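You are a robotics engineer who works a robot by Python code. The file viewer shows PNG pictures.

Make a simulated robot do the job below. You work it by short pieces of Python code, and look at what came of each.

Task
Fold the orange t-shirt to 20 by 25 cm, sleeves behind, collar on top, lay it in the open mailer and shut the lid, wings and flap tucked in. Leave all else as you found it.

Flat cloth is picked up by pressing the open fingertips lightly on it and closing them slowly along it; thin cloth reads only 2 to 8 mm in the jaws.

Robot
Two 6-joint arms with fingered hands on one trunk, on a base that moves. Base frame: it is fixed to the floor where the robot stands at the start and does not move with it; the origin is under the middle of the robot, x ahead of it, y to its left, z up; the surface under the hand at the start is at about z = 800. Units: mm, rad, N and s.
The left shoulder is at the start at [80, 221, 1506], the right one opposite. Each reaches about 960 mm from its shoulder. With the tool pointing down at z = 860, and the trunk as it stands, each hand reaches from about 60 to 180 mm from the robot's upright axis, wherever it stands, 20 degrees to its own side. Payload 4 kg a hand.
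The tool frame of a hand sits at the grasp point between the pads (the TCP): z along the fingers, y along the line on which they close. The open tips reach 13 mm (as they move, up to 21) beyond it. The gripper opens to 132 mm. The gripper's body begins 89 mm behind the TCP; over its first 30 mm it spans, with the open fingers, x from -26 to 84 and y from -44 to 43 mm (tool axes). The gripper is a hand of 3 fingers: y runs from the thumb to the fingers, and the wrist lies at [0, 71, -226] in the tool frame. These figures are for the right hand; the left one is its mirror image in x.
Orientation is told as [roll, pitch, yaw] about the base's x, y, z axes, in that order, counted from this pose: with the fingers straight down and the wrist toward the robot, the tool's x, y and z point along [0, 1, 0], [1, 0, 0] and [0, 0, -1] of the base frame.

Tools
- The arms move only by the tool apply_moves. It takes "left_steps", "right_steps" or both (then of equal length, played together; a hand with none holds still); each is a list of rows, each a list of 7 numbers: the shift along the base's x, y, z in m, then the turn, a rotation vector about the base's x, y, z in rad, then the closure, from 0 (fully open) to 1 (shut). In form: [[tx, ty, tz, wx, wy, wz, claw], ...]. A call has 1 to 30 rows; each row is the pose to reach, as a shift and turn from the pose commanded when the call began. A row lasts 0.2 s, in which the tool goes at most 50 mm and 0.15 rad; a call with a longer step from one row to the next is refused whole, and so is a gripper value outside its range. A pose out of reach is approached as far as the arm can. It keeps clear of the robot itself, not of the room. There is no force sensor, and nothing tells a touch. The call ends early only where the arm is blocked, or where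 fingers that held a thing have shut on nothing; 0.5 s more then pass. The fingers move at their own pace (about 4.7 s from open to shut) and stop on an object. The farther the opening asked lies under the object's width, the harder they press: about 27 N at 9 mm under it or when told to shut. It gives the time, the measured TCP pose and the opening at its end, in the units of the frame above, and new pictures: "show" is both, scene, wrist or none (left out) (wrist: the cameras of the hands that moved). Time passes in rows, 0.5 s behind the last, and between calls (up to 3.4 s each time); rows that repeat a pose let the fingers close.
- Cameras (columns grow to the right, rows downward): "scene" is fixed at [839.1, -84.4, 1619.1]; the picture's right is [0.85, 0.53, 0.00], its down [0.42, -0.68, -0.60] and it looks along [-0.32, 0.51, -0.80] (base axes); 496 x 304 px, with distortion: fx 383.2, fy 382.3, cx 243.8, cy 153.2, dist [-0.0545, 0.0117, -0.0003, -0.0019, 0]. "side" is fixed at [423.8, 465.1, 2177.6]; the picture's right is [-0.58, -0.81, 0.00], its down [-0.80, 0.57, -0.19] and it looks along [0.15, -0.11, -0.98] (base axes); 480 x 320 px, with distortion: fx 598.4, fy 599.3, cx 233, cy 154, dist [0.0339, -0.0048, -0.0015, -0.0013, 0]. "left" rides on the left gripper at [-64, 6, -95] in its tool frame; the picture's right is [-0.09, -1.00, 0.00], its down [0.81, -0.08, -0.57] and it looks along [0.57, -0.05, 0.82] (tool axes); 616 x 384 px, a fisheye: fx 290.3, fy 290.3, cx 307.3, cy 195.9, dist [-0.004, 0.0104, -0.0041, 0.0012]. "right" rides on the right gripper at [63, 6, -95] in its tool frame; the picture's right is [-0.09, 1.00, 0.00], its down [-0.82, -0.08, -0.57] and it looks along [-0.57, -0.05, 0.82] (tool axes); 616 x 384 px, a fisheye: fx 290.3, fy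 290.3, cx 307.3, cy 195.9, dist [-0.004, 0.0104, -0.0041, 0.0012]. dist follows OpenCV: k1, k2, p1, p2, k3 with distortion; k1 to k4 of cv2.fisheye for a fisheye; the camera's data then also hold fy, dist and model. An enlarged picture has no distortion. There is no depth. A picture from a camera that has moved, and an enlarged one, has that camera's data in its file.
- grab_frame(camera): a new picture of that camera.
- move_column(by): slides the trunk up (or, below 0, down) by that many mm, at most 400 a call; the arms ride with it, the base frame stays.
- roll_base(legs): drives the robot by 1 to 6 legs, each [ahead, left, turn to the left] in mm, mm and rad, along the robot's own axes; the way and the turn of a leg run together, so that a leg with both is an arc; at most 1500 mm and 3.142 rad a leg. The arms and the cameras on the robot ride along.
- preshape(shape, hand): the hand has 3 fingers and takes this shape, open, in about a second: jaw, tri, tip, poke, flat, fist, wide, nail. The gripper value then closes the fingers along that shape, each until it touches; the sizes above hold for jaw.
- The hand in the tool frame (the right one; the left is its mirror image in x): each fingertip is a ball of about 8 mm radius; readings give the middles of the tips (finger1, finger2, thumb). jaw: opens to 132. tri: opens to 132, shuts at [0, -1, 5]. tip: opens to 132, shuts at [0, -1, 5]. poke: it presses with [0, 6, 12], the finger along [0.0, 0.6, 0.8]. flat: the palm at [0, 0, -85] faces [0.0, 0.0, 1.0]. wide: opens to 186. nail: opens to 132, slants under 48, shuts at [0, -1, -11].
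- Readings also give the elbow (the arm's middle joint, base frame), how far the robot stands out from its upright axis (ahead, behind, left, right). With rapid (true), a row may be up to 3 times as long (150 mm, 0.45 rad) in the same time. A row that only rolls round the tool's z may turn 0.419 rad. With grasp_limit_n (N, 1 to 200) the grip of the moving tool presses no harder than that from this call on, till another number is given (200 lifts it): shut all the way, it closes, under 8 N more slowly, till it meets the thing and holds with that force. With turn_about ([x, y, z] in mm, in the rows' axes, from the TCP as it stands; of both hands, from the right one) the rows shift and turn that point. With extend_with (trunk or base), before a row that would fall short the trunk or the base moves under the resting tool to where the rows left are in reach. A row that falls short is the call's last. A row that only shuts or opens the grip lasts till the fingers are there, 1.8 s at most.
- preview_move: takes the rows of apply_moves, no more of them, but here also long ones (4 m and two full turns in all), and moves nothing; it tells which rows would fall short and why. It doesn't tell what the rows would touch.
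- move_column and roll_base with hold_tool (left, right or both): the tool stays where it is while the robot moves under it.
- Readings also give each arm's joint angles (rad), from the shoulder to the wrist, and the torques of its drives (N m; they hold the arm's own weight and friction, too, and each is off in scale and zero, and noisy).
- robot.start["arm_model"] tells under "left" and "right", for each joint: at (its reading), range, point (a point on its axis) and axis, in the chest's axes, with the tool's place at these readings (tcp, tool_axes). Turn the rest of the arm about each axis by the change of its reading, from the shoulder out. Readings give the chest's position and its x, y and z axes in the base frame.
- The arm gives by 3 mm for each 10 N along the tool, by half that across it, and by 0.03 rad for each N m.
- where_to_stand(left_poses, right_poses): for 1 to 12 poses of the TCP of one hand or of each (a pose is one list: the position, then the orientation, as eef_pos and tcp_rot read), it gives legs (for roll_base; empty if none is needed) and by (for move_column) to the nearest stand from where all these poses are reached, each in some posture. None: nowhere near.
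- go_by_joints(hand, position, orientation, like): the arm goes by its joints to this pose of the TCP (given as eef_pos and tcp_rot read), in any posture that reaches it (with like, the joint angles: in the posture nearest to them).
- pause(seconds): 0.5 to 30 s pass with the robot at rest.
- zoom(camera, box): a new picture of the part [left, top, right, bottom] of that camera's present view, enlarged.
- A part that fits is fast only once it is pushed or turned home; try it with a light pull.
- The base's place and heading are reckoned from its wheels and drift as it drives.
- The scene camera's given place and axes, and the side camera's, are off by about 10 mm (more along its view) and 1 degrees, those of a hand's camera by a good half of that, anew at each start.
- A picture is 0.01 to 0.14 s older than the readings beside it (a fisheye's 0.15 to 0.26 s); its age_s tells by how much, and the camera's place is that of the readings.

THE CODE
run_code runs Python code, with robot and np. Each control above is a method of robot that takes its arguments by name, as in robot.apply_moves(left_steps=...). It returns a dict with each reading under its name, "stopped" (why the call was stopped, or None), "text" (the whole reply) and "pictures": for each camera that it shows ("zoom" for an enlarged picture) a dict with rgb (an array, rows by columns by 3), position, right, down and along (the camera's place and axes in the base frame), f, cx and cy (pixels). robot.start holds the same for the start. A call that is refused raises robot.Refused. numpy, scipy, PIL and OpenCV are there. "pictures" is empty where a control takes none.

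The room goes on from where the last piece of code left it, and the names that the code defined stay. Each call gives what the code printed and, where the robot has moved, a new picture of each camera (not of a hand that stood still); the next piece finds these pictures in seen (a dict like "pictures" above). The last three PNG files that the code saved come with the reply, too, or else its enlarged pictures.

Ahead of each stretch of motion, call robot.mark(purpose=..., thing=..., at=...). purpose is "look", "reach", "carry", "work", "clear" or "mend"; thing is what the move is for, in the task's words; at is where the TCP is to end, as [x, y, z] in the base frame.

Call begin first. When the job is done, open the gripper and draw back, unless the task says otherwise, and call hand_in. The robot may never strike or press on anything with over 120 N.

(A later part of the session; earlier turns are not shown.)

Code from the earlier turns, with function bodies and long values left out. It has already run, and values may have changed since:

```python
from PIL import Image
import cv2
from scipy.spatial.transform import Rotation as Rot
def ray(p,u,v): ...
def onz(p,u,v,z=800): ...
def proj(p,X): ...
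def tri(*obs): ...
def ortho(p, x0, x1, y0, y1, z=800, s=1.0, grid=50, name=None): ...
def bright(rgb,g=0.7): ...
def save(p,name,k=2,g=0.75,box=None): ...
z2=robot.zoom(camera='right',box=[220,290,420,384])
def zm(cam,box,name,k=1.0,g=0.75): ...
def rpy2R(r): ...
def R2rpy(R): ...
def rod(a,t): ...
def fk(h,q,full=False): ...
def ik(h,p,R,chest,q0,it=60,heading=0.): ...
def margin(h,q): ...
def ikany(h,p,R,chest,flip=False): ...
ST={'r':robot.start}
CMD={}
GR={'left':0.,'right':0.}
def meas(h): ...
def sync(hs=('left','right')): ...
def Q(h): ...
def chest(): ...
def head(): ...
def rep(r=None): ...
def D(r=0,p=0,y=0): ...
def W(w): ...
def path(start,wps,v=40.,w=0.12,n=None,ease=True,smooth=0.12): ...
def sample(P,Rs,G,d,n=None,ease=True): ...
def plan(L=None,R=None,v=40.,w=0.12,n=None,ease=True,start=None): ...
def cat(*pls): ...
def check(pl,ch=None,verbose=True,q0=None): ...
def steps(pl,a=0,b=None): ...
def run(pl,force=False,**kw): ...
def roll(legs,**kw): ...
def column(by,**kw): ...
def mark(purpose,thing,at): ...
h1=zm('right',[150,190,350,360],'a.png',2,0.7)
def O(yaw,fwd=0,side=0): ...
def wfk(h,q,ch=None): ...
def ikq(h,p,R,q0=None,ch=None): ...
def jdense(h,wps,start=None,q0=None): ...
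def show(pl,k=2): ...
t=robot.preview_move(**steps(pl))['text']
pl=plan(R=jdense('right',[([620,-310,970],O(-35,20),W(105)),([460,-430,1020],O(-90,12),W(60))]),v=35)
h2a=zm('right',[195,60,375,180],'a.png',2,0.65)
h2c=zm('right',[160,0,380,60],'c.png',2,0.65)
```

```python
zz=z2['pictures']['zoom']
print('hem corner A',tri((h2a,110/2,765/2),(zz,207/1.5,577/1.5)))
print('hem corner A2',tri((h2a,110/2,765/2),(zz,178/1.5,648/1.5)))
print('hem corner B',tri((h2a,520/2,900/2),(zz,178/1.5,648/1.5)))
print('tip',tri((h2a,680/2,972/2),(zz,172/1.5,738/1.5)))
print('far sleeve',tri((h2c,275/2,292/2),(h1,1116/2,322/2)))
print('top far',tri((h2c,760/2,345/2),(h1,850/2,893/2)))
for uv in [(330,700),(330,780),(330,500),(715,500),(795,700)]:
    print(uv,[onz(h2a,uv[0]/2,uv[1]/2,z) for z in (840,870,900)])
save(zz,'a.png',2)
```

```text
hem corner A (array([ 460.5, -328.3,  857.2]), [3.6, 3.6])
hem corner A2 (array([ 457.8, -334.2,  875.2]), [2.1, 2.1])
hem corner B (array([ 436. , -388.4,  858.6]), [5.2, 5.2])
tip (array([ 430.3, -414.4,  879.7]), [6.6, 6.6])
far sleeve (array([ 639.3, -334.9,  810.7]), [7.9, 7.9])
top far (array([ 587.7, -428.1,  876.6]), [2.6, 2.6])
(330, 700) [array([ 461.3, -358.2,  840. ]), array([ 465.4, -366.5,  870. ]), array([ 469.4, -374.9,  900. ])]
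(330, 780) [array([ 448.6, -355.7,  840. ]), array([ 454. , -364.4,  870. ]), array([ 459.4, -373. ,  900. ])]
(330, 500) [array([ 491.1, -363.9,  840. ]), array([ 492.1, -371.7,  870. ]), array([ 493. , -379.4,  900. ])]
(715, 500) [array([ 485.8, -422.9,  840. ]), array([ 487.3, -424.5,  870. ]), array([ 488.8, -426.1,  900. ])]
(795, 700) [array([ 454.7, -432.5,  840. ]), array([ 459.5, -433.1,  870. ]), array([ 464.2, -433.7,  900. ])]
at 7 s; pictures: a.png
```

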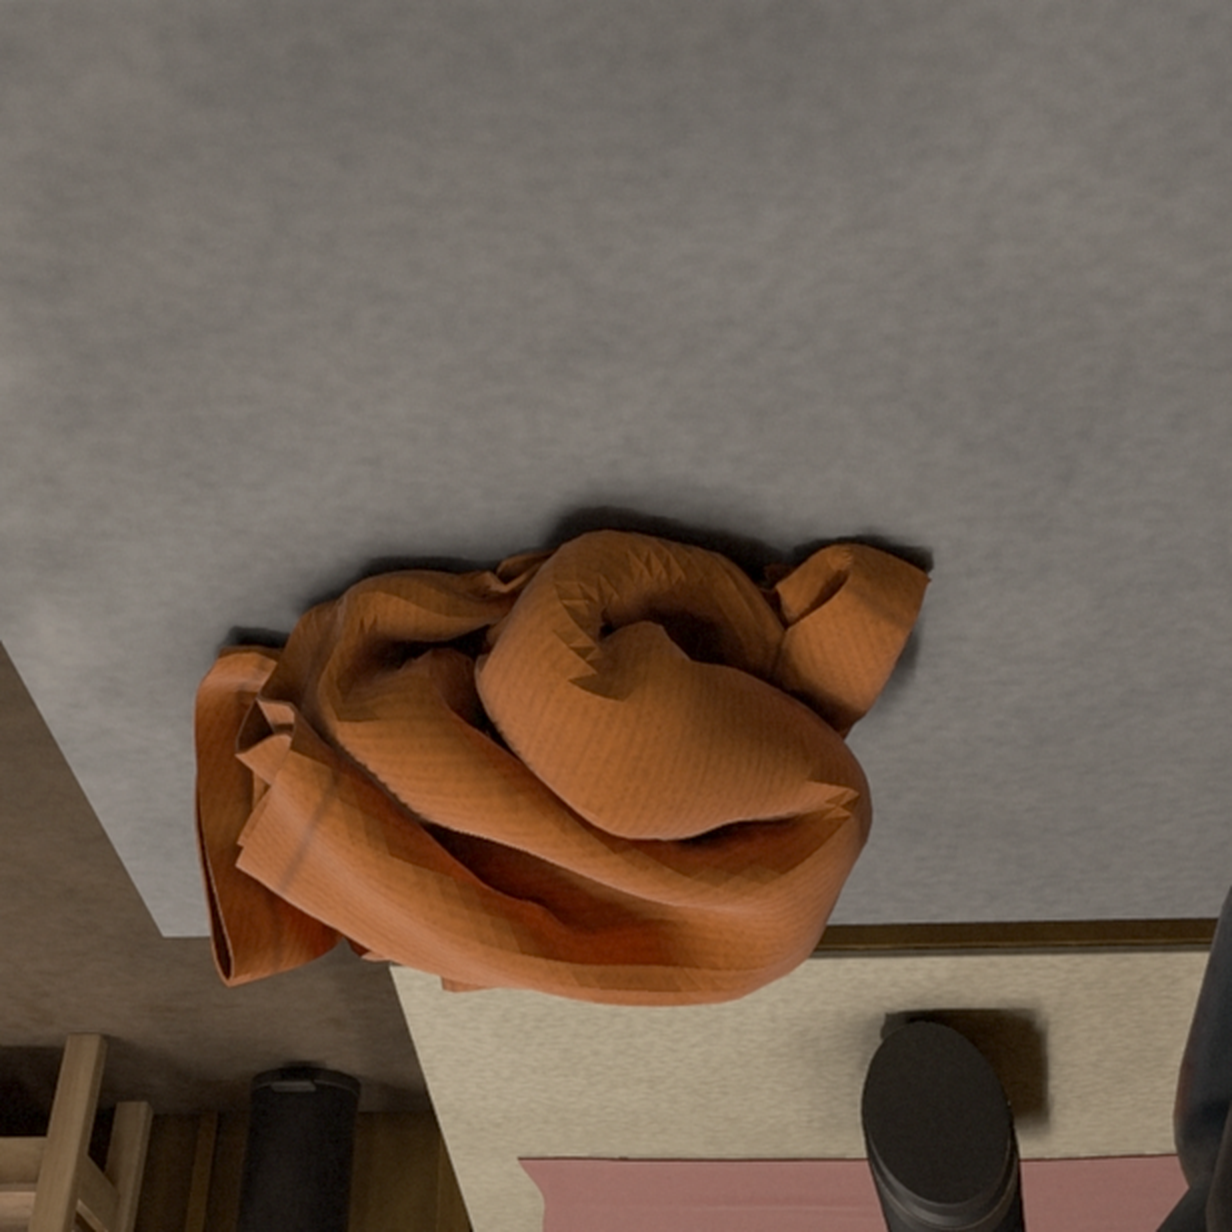

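```python
pl=plan(R=[([468,-368,935],O(-90,3),W(56)),([468,-364,900],O(-90,0),W(54))],v=35)
check(pl)
mark('reach','hem of the t-shirt',[468,-364,900]);run(pl)
h3=zm('right',[130,30,490,330],'a.png',2,0.7)
```

```text
right 7 rows bad [] min margin 0.19 (0, 4) max dq 0.09 q [-0.08, -0.16, 1.83, 0.69, -1.6, 1.69]
t 9.4 stopped None base [72.0, -238.3, -0.003] chest [71.3, -236.8, 1505.4]
  left [284.1, 386.3, 924.9] [-0.1  0.1  0. ] w 132.0 q [1.1, 0.19, 0.0, 1.51, -0.67, -1.97, -1.29] cmd [284.  387.4 924.4]
  right [466.0, -366.0, 901.2] [  0.2   0.  -90. ] w 54.5 q [-0.07, -0.18, 0.0, 1.85, 0.7, -1.6, 1.69] cmd [ 468. -364.  900.]
at 9 s; pictures: scene, right, side, a.png
```

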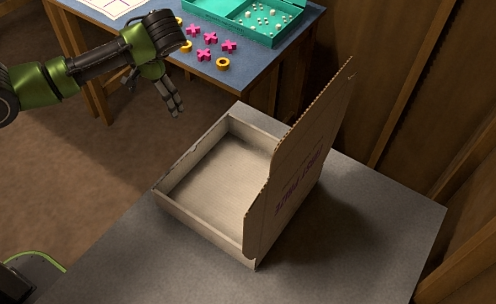

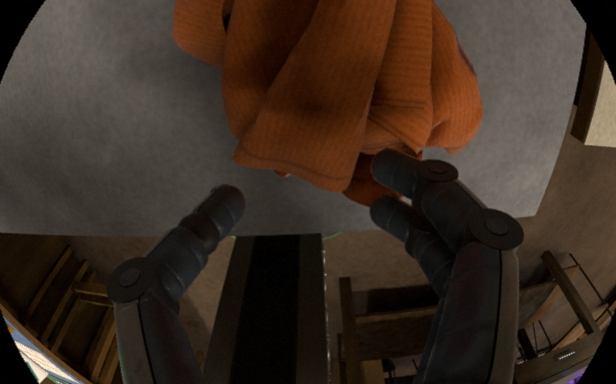

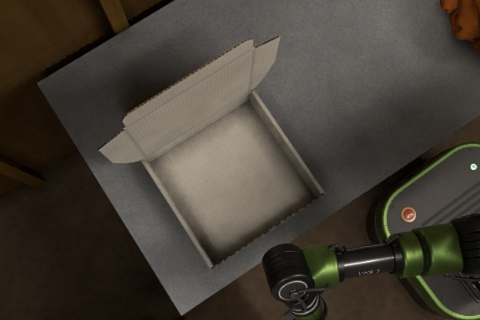

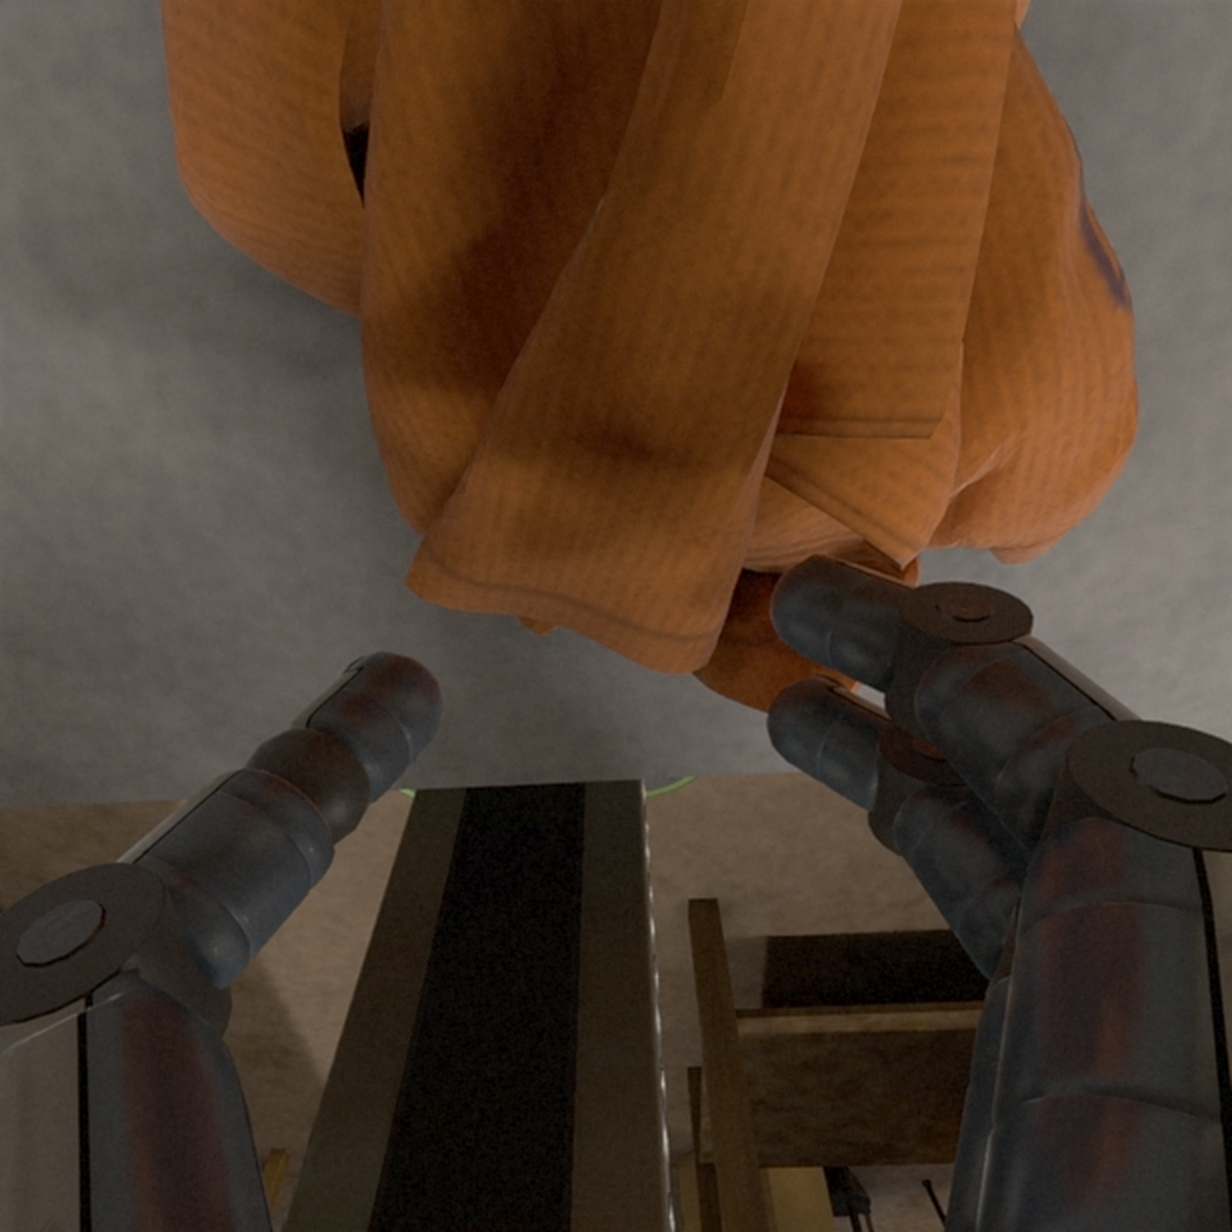

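```python
for nm,a,b in [('A',(108,765),(406,582)),('B',(505,902),(690,672)),('cuff',(708,520),(932,436)),('cuff2',(770,728),(905,566)),('hole',(45,230),(358,170)),('under',(318,872),(543,634))]:
    print(nm,tri((h2a,a[0]/2,a[1]/2),(h3,b[0]/2,b[1]/2)))
print(ST['r']['right_fingertips'])
p,R=meas('right')
for t in ST['r']['right_fingertips']: print(p+R@np.array(t),proj(h3,p+R@np.array(t))*2)
```

```text
A (array([ 454.6, -320.8,  843. ]), [0.4, 0.4])
B (array([ 428.6, -383.4,  850.4]), [0.1, 0.1])
cuff (array([ 485.2, -423.5,  869.1]), [0.5, 0.5])
cuff2 (array([ 453.1, -428.7,  853.2]), [0.2, 0.2])
hole (array([ 531. , -331.7,  845.8]), [0.1, 0.1])
under (array([ 431.7, -348.2,  832.4]), [0.3, 0.3])
[[12.0, 34.6, 4.8], [-11.8, 34.9, 5.2], [0.1, -36.5, 3.9]]
[ 478.  -400.6  896.4] [[829.4 560.7]]
[ 454.2 -400.9  896. ] [[818.9 691.2]]
[ 466.1 -329.5  897.3] [[370.9 669.3]]
at 9 s; pictures: none, as the robot has not moved
```

```python
LOG=[]
def keep(p,tag=''):
    LOG.append((tag,p,{h:meas(h) for h in CMD}));return p
def hold(h,g,n):
    return {h:[(*CMD[h],g)]*n}
pl=plan(R=[([464,-357,848],O(-90,0),W(56))],v=22)
pl=cat(pl,plan(R=[(None,None,1.0)],n=10,ease=False,start=pl))
pl['right']+= [pl['right'][-1]]*1
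mark('reach','hem of the t-shirt',[464,-357,848]);run(pl)
h4=zm('right',[130,30,490,330],'a.png',1.5,0.7)
```

```text
t 14.0 stopped None base [72.0, -238.3, -0.003] chest [71.4, -236.8, 1505.4]
  left [284.2, 386.3, 924.9] [-0.1  0.1  0. ] w 132.0 q [1.1, 0.19, 0.0, 1.51, -0.67, -1.97, -1.29] cmd [284.  387.4 924.4]
  right [462.2, -359.0, 849.2] [  0.1  -0.1 -90. ] w 10.2 q [-0.09, -0.18, 0.0, 1.7, 0.7, -1.47, 1.61] cmd [ 464. -357.  848.]
at 14 s; pictures: scene, right, side, a.png
```

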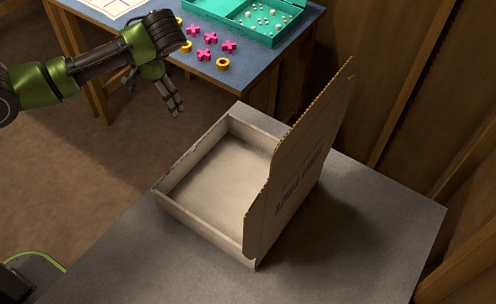

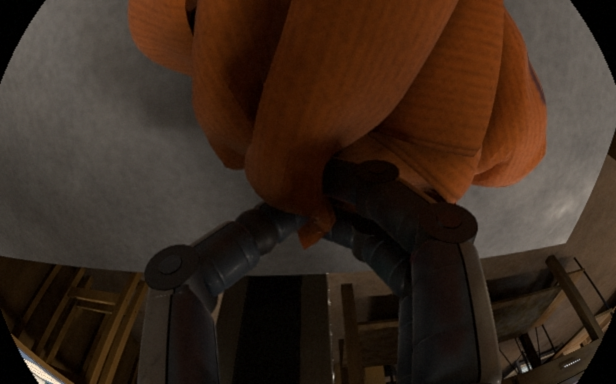

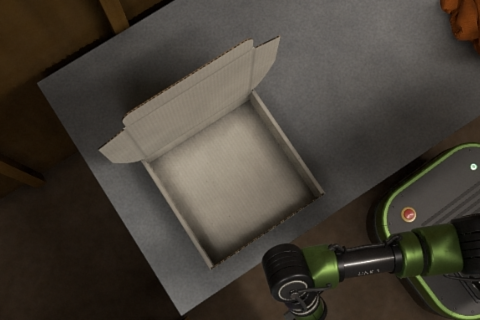

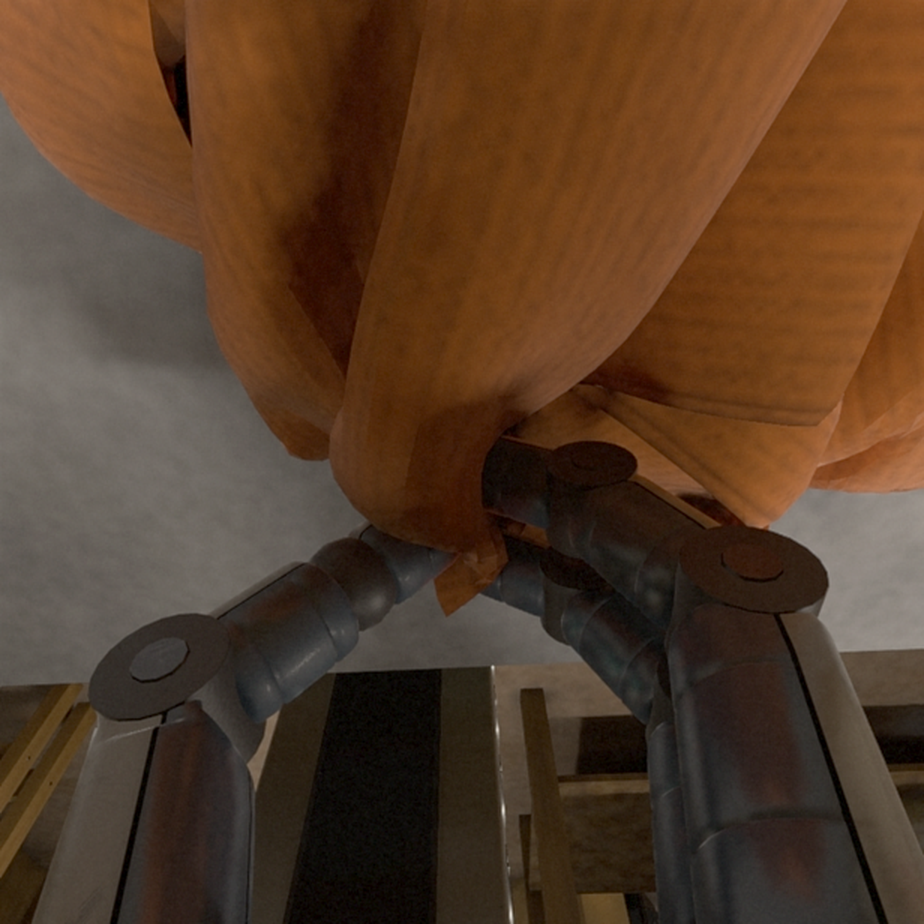

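```python
def ZY(z,y):
    z=np.array(z,float);z/=np.linalg.norm(z);y=np.array(y,float);y-=z*(y@z);y/=np.linalg.norm(y)
    return np.stack([np.cross(y,z),y,z],1)
def rolls(h,p,z,ch=None,step=30):
    Rb=ZY(z,[0,0,1] if abs(z[2])/np.linalg.norm(z)<0.95 else [1,0,0])
    for a in range(-180,180,step):
        R=Rb@rod([0,0,1],np.radians(a));q=ikq(h,p,R,ch=ch)
        print(a,'y',np.round(R[:,1],2).tolist(),'camside',np.round(R[:,0]*(1 if h=='right' else -1),2).tolist(),None if q is None else (np.round(q,2).tolist(),round(margin(h,q).min(),2)))
rolls('left',[450,30,1050],[0.55,-0.75,-0.35])
pr=plan(R=[([500,-350,950],O(-90,8),None),([580,-320,1150],O(-90,35),None),([660,-290,1480],O(-90,75),None)],v=35)
check(pr)
```

```text
-180 y [-0.21, 0.28, -0.94] camside [0.81, 0.59, 0.0] ([0.98, -0.23, 1.71, 1.9, -1.93, 1.6], np.float64(0.08))
-150 y [0.22, 0.54, -0.81] camside [0.8, 0.37, 0.47] None
-120 y [0.59, 0.65, -0.47] camside [0.58, 0.05, 0.81] None
-90 y [0.81, 0.59, 0.0] camside [0.21, -0.28, 0.94] None
-60 y [0.8, 0.37, 0.47] camside [-0.22, -0.54, 0.81] None
-30 y [0.58, 0.05, 0.81] camside [-0.59, -0.65, 0.47] None
0 y [0.21, -0.28, 0.94] camside [-0.81, -0.59, -0.0] ([0.81, -0.27, 2.13, 0.54, -1.91, -1.57], np.float64(0.1))
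30 y [-0.22, -0.54, 0.81] camside [-0.8, -0.37, -0.47] ([0.85, -0.37, 2.18, 0.61, -1.56, -2.03], np.float64(0.39))
60 y [-0.59, -0.65, 0.47] camside [-0.58, -0.05, -0.81] ([0.91, -0.44, 2.16, 0.87, -1.28, -2.58], np.float64(0.41))
90 y [-0.81, -0.59, 0.0] camside [-0.21, 0.28, -0.94] ([0.98, -0.45, 2.07, -1.88, 1.21, -0.08], np.float64(0.5))
120 y [-0.8, -0.37, -0.47] camside [0.22, 0.54, -0.81] ([1.02, -0.41, 1.94, -1.53, 1.37, -0.67], np.float64(0.62))
150 y [-0.58, -0.05, -0.81] camside [0.59, 0.65, -0.47] ([1.01, -0.33, 1.81, 1.82, -1.63, 2.0], np.float64(0.38))
right 22 rows bad [] min margin 0.07 (17, 2) max dq 0.09 q [-0.33, 0.54, 2.46, 0.38, -1.64, 1.69]
at 14 s; pictures: none, as the robot has not moved
```

```python
RL=ZY([0.6,-0.75,-0.3],[0,0,1])@rod([0,0,1],np.radians(15))
pl_l=plan(L=jdense('left',[([430,50,1080],RL,W(90))]),v=35)
check(pl_l);show(pl_l)
```

```text
left 16 rows bad [] min margin 0.05 (0, 4) max dq 0.09 q [0.97, -0.32, 2.22, 0.63, -1.84, -1.82]
left
    [290.5 380.1 923. ] z [0.03, -0.02, -1.0] y [1.0, -0.02, 0.03] 131
    [322.2 342.6 919. ] z [0.18, -0.11, -0.98] y [0.97, -0.11, 0.19] 126
    [355.5 297.1 924.6] z [0.34, -0.21, -0.92] y [0.9, -0.21, 0.38] 120
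    [384.3 249.7 939.6] z [0.46, -0.32, -0.83] y [0.78, -0.29, 0.55] 114
    [407.1 200.6 963.8] z [0.55, -0.44, -0.71] y [0.62, -0.35, 0.7] 108
    [422.6 150.9 995.8] z [0.6, -0.55, -0.58] y [0.43, -0.39, 0.81] 102
    [ 430.5  101.2 1034.2] z [0.62, -0.65, -0.44] y [0.22, -0.4, 0.89] 96
    [ 430.5   58.5 1072.2] z [0.6, -0.73, -0.32] y [0.02, -0.39, 0.92] 91
    [ 430.   50. 1080.] z [0.6, -0.75, -0.3] y [-0.02, -0.39, 0.92] 90
at 14 s; pictures: none, as the robot has not moved
```

```python
pl=plan(L=jdense('left',[([430,50,1080],RL,W(90))]),R=[([500,-350,950],O(-90,8),None),([580,-320,1150],O(-90,35),None),([660,-290,1480],O(-90,75),None)],v=35)
mark('work','t-shirt, lifted to unroll it',[660,-290,1480]);run(pl)
a=keep(zm('left',[0,0,616,384],'a.png',2,0.7))
```

```text
t 20.2 stopped None base [72.0, -238.3, -0.003] chest [72.1, -237.5, 1505.4]
  left [430.1, 48.9, 1080.9] [ 39.5 -67.1 -92.9] w 90.8 q [0.96, -0.33, 0.0, 2.23, 0.63, -1.84, -1.82] cmd [ 430.   50. 1080.]
  right [658.9, -292.5, 1481.1] [ 75.3   0.  -90.2] w 9.6 q [-0.32, 0.54, 0.0, 2.48, 0.38, -1.66, 1.69] cmd [ 660. -290. 1480.]
at 21 s; pictures: scene, right, left, side, a.png
```

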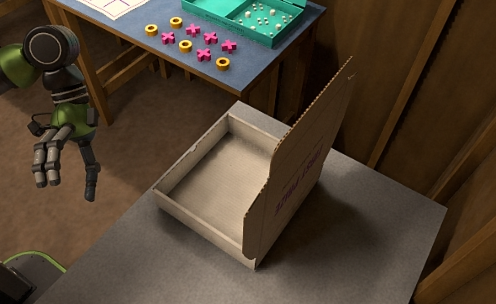

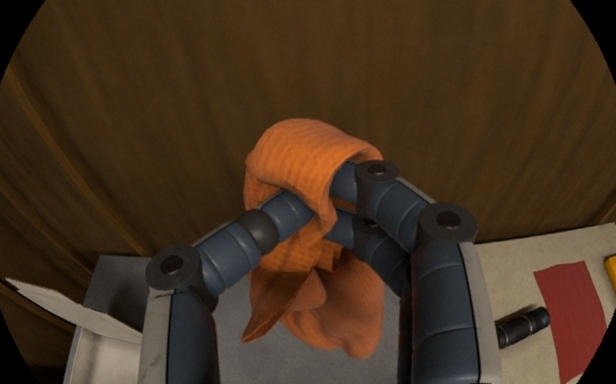

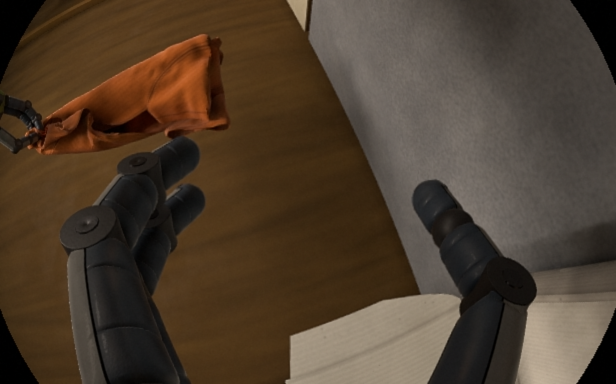

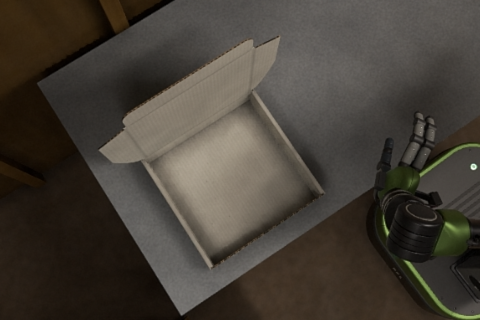

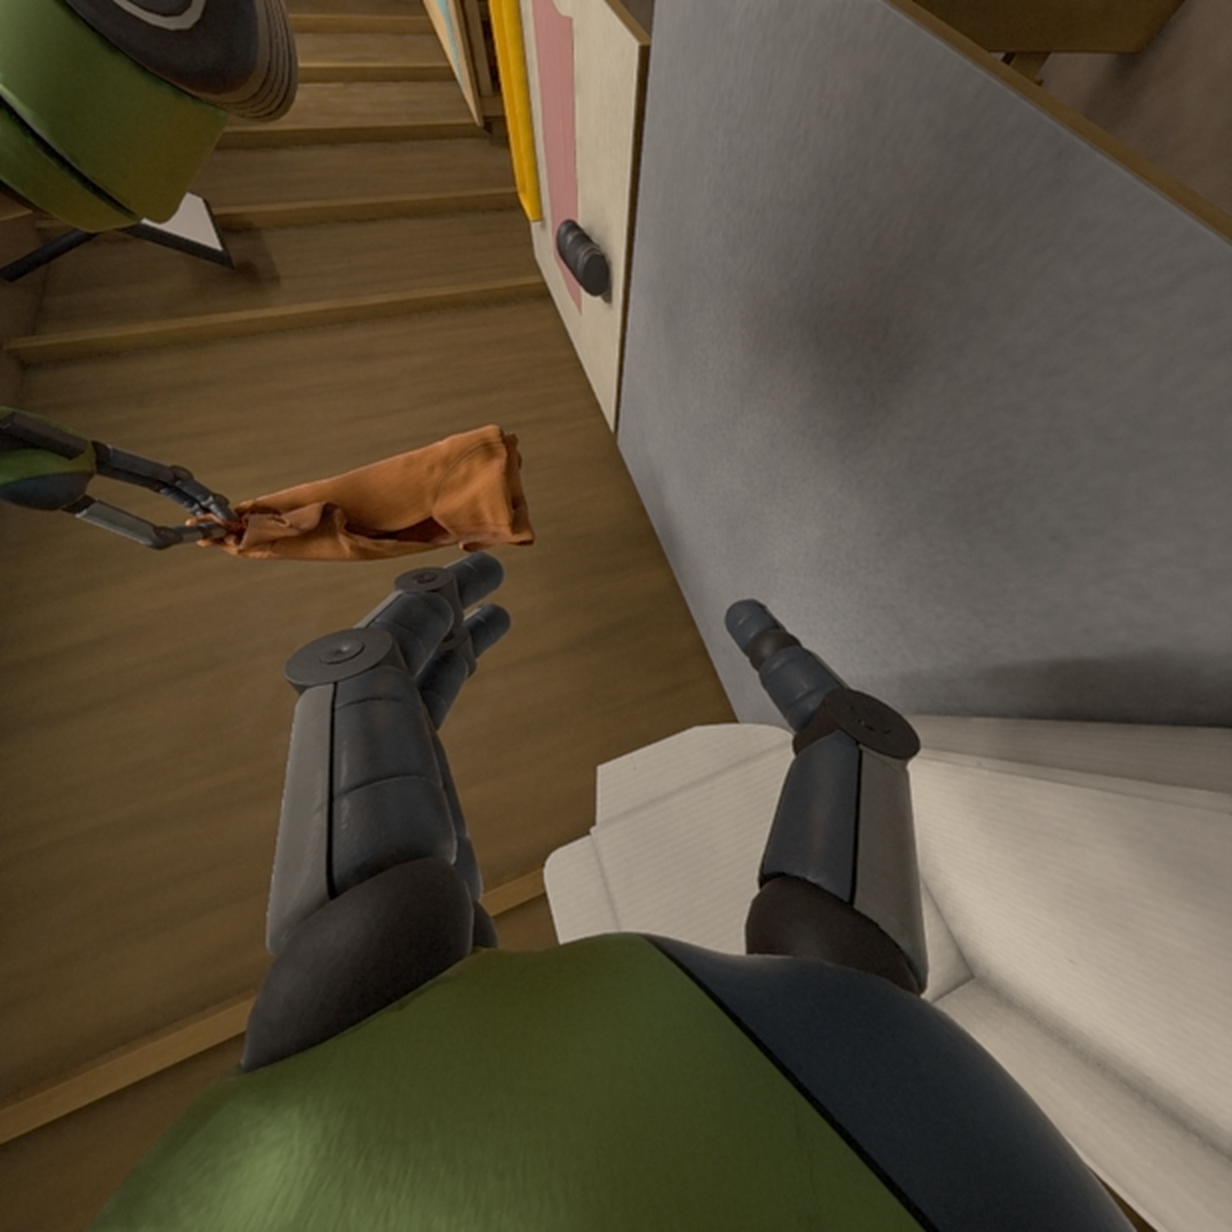

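```python
def upright(p,target,fov=40,size=1100,name=None,g=0.7,up=(0,0,1)):
    o=np.array(p['position']);a=np.array(target,float)-o;a/=np.linalg.norm(a)
    r=np.cross(a,up);r/=np.linalg.norm(r);d=np.cross(a,r);f=size/2/np.tan(np.radians(fov/2))
    u,v=np.meshgrid(np.arange(size)-size/2,np.arange(size)-size/2)
    X=o+1000*(a+u.reshape(-1,1)/f*r+v.reshape(-1,1)/f*d)
    uv=proj(p,X).astype(np.float32)
    im=cv2.remap(np.ascontiguousarray(p['rgb']),uv[:,0].reshape(size,size),uv[:,1].reshape(size,size),cv2.INTER_CUBIC)
    q=dict(position=o,right=r,down=d,along=a,f=f,cx=size/2,cy=size/2,rgb=im)
    if name: Image.fromarray(bright(im,g)).save(name)
    return q
a1=keep(zm('left',[25,10,245,180],None))
u1=upright(a1,[660,-290,1290],45,name='a.png')
a2=keep(zm('left',[130,25,240,145],None))
u2=upright(a2,[660,-290,1170],28,name='b.png')
a3=keep(zm('right',[220,200,410,380],'c.png',1.7,0.7))
```

```text
at 26 s; pictures: a.png, b.png, c.png
```

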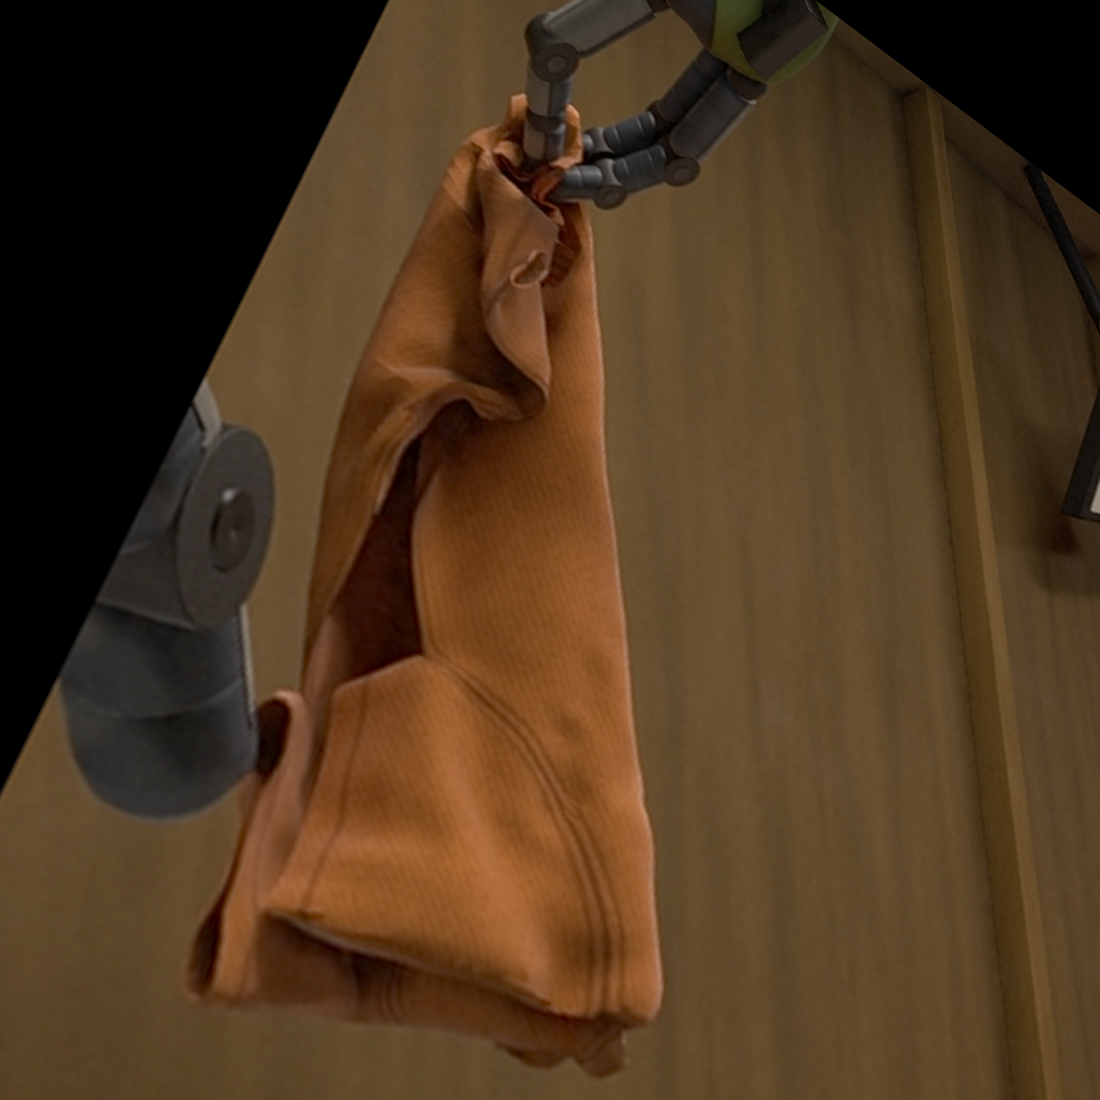

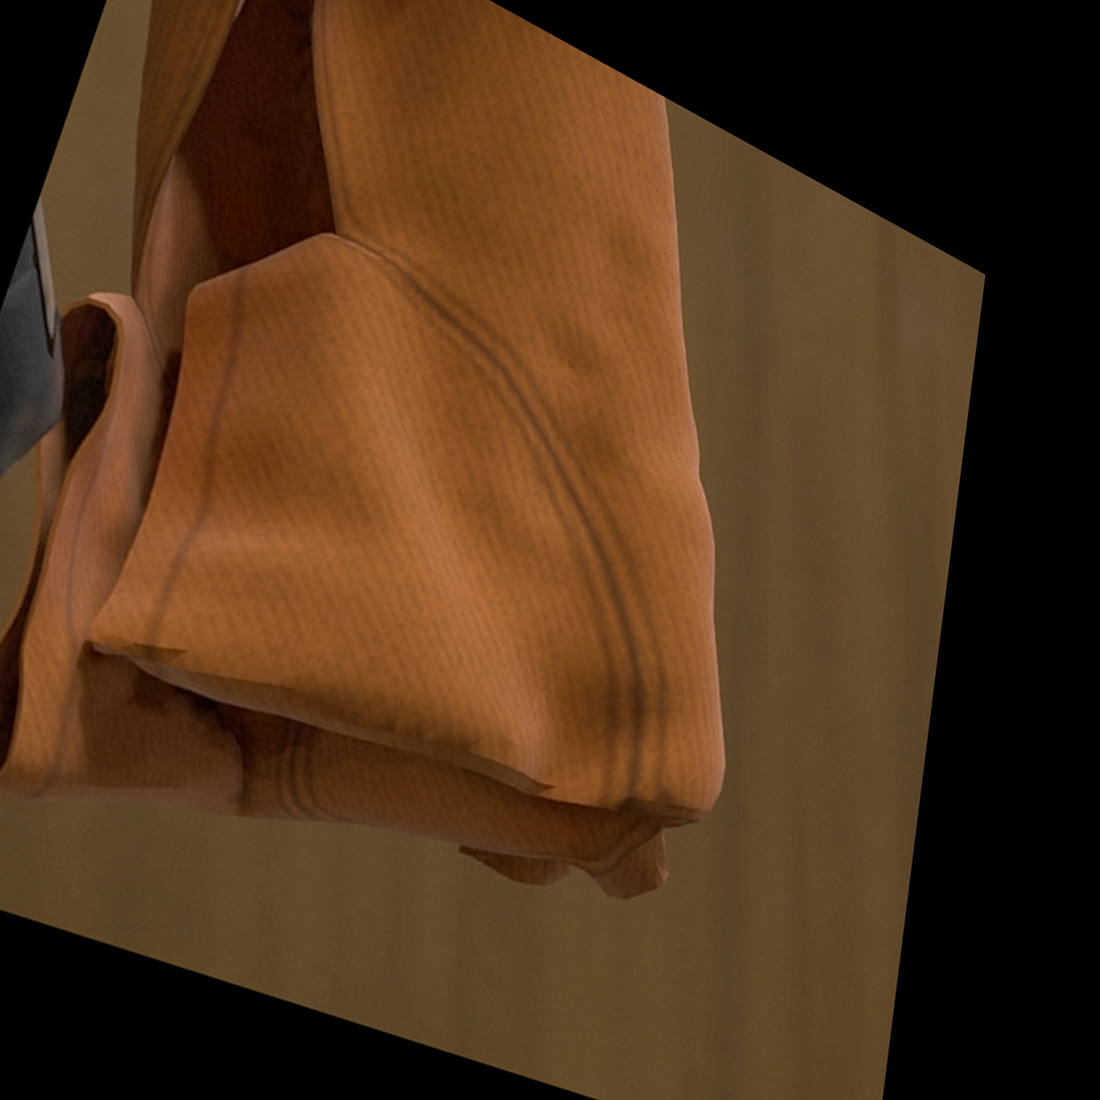

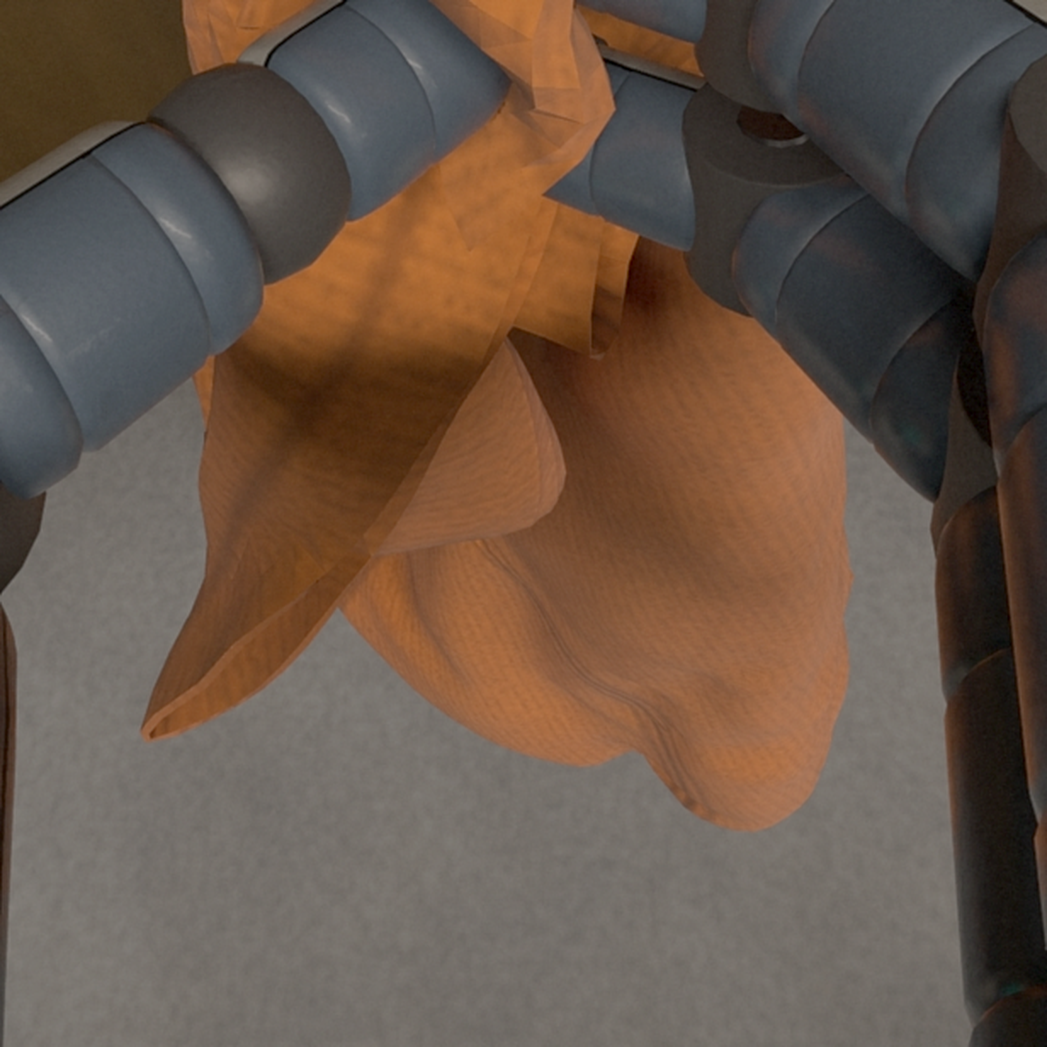

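```python
b1=keep(zm('right',[270,280,400,375],'a.png',2,0.6))
b2=keep(zm('left',[190,30,240,100],None));u3=upright(b2,[640,-330,1090],16,name='b.png',g=0.55)
print('shoulder',tri((a3,705/1.7,815/1.7),(u2,640,805)))
print('armpit',tri((a3,480/1.7,540/1.7),(u2,350,240)))
print('hemcorner',tri((a3,148/1.7,735/1.7),(u1,525,265)))
print(proj(u1,meas('right')[0]))
```

```text
shoulder (array([ 653.7, -323.2, 1111.7]), [5.7, 5.7])
armpit (array([ 693.8, -267.3, 1243. ]), [7.5, 7.5])
hemcorner (array([ 622.8, -238.4, 1382.3]), [2.8, 2.8])
[[555.5 160.2]]
at 31 s; pictures: a.png, b.png
```

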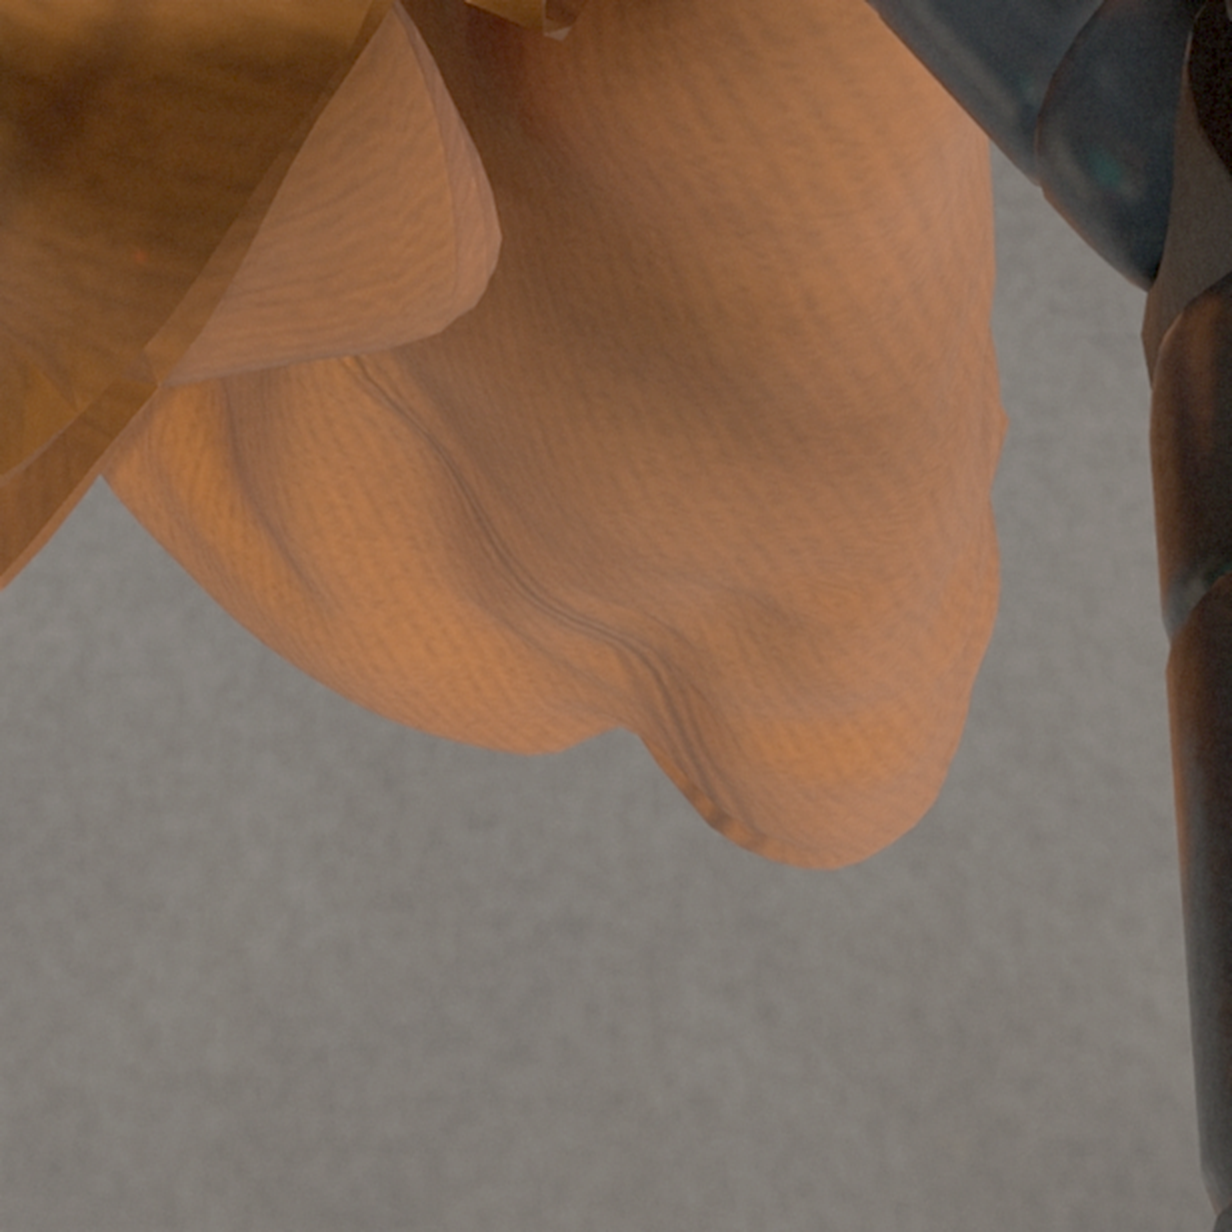

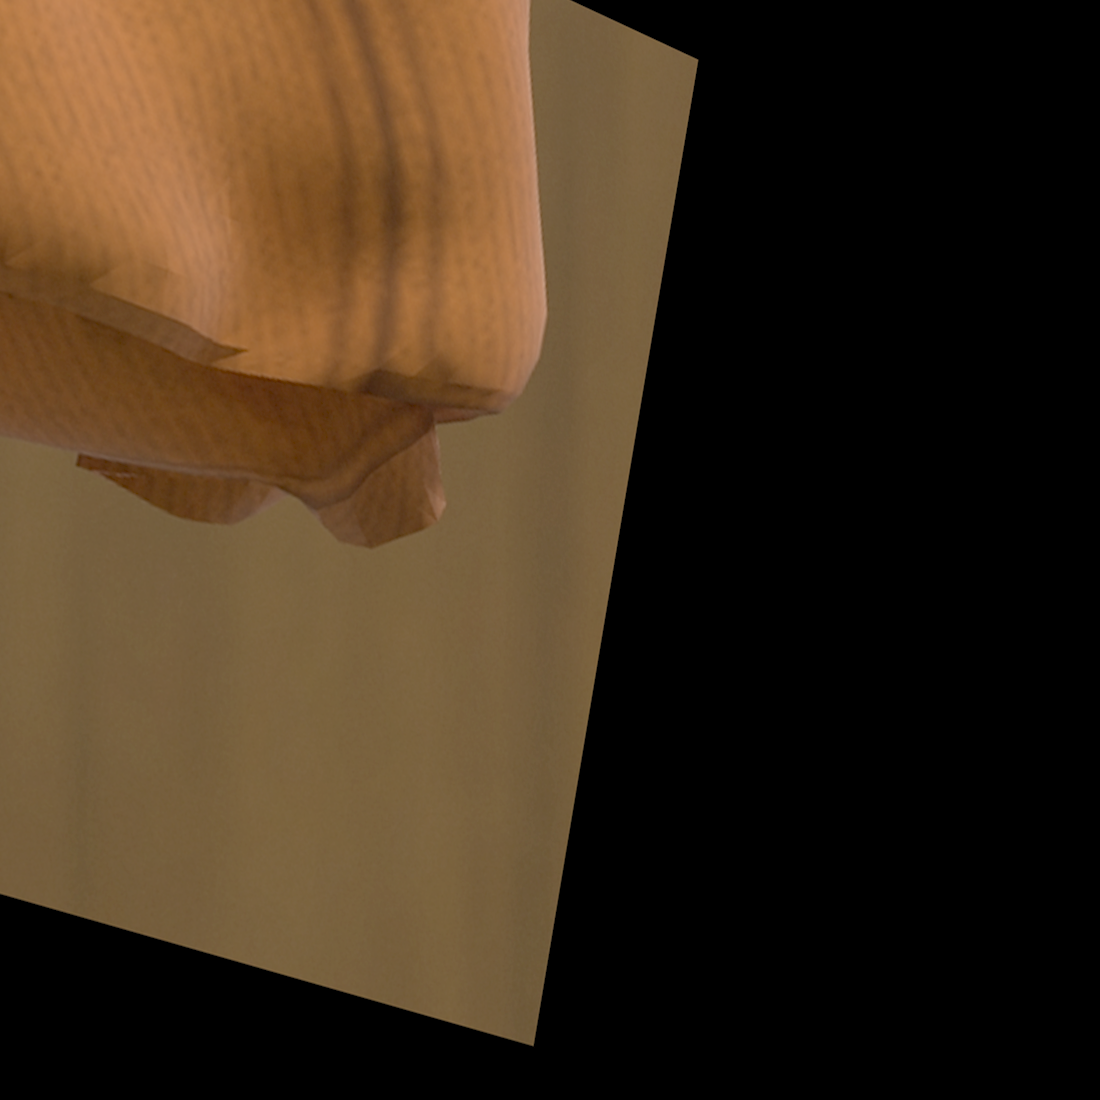

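```python
pR,RR_=CMD['right']
Sh=np.array([654,-323,1112.])-pR
sd_=np.array([0.55,0.83,0]);sd_/=np.linalg.norm(sd_);nn=np.array([-sd_[1],sd_[0],0])
for P in ([600,-220,1600],[560,-200,1620]):
  for th in (0,25,50):
    Rz=rod([0,0,1],np.radians(th))
    Rr=Rz@O(-90,85)
    qr=ikq('right',P,Rr)
    print(P,th,'right',None if qr is None else (np.round(qr,2).tolist(),round(margin('right',qr).min(),2)))
    for be in (30,50,70,90):
        b=np.radians(be);z=Rz@(-sd_*np.cos(b))+np.array([0,0,np.sin(b)])
        Rl=ZY(z,Rz@nn);pl_=P+Rz@Sh+z*20
        out=[]
        for s in ([0.2,0.3,1.8,0,0.8,0],[0.2,0.3,1.8,-1,0.8,0],[0.2,0.3,1.8,1.5,-1,-2.5]):
            q,e=ik('left',pl_,Rl,chest(),s)
            if e<1e-3: out.append((np.round(q,2).tolist(),wfk('left',q)[2][4].round()))
        print('    beta',be,out[:1],out[-1:] if len(out)>1 and out[-1][0]!=out[0][0] else '')
```

```text
[600, -220, 1600] 0 right ([-0.65, 0.81, 2.48, 0.06, -1.79, 1.64], np.float64(0.09))
    beta 30 [([-0.1, 0.29, 1.31, -1.17, 1.3, 0.27], array([ 634.,  -67., 1129.]))] [([-0.1, 0.29, 1.31, 1.97, -1.3, -2.87], array([ 634.,  -67., 1129.]))]
    beta 50 [([-0.18, 0.26, 1.19, -0.84, 1.24, 0.24], array([ 609., -105., 1074.]))] [([-0.18, 0.26, 1.19, 2.3, -1.24, -2.91], array([ 608., -105., 1075.]))]
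    beta 70 [([-0.31, 0.22, 1.13, -0.48, 1.18, 0.19], array([ 574., -157., 1039.]))] [([-0.31, 0.22, 1.13, 2.66, -1.18, -2.95], array([ 574., -157., 1039.]))]
    beta 90 [([-0.47, 0.19, 1.13, -0.08, 1.12, 0.13], array([ 535., -215., 1026.]))] 
[600, -220, 1600] 25 right ([-0.29, 0.81, 2.46, 0.86, -1.73, 1.73], np.float64(0.1))
    beta 30 [([-0.11, 0.1, 1.56, -1.12, 0.86, 0.12], array([ 566.,  -67., 1129.]))] 
    beta 50 [([-0.22, 0.12, 1.38, -0.61, 0.89, -0.14], array([ 559., -113., 1075.]))] 
    beta 70 [([-0.37, 0.17, 1.2, -0.14, 1.01, -0.32], array([ 549., -174., 1039.]))] 
    beta 90 [([-0.52, 0.25, 1.06, 0.26, 1.18, -0.39], array([ 539., -243., 1026.]))] 
[600, -220, 1600] 50 right ([-0.07, 0.83, 2.25, 1.5, -1.63, 1.56], np.float64(0.32))
    beta 30 [([-0.21, -0.05, 1.73, -0.76, 0.41, -0.37], array([ 504.,  -96., 1129.]))] 
    beta 50 [([-0.32, 0.02, 1.49, -0.06, 0.69, -0.84], array([ 516., -140., 1075.]))] 
    beta 70 [([-0.44, 0.16, 1.22, 0.27, 1.04, -0.9], array([ 534., -200., 1039.]))] 
    beta 90 [([-0.55, 0.33, 0.93, 0.51, 1.39, -0.8], array([ 554., -267., 1026.]))] 
[560, -200, 1620] 0 right ([-0.8, 0.89, 2.5, -0.1, -1.89, 1.6], np.float64(0.06))
    beta 30 [([-0.06, 0.17, 1.53, -1.2, 1.3, 0.38], array([ 594.,  -47., 1149.]))] [([-0.06, 0.17, 1.53, 1.95, -1.3, -2.76], array([ 594.,  -47., 1149.]))]
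    beta 50 [([-0.15, 0.12, 1.43, -0.88, 1.19, 0.34], array([ 569.,  -85., 1094.]))] [([-0.15, 0.12, 1.43, 2.26, -1.19, -2.8], array([ 569.,  -85., 1095.]))]
    beta 70 [([-0.3, 0.08, 1.38, -0.51, 1.1, 0.26], array([ 534., -137., 1059.]))] [([-0.3, 0.08, 1.38, 2.63, -1.1, -2.88], array([ 534., -137., 1059.]))]
    beta 90 [([-0.47, 0.04, 1.38, -0.08, 1.02, 0.13], array([ 495., -195., 1046.]))] 
[560, -200, 1620] 25 right ([-0.41, 0.89, 2.52, 0.76, -1.84, 1.82], np.float64(0.04))
    beta 30 [([-0.07, -0.01, 1.75, -1.19, 0.87, 0.24], array([ 526.,  -47., 1149.]))] [([-0.07, -0.01, 1.75, 1.95, -0.87, -2.9], array([ 526.,  -47., 1149.]))]
    beta 50 [([-0.19, -0.01, 1.59, -0.67, 0.84, -0.04], array([ 519.,  -93., 1095.]))] 
    beta 70 [([-0.36, 0.03, 1.44, -0.15, 0.92, -0.29], array([ 509., -154., 1059.]))] 
    beta 90 [([-0.53, 0.09, 1.33, 0.28, 1.08, -0.43], array([ 499., -223., 1046.]))] [([-0.53, 0.09, 1.32, 0.28, 1.08, -0.43], array([ 499., -223., 1046.]))]
[560, -200, 1620] 50 right ([-0.14, 0.88, 2.34, 1.44, -1.65, 1.7], np.float64(0.23))
    beta 30 [([-0.18, -0.17, 1.9, -0.91, 0.39, -0.2], array([ 464.,  -76., 1149.]))] 
    beta 50 [([-0.3, -0.1, 1.68, -0.09, 0.62, -0.8], array([ 476., -120., 1095.]))] 
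    beta 70 [([-0.44, 0.01, 1.45, 0.29, 0.95, -0.93], array([ 494., -180., 1059.]))] 
    beta 90 [([-0.56, 0.16, 1.23, 0.53, 1.28, -0.88], array([ 514., -247., 1046.]))]
at 31 s; pictures: none, as the robot has not moved
```

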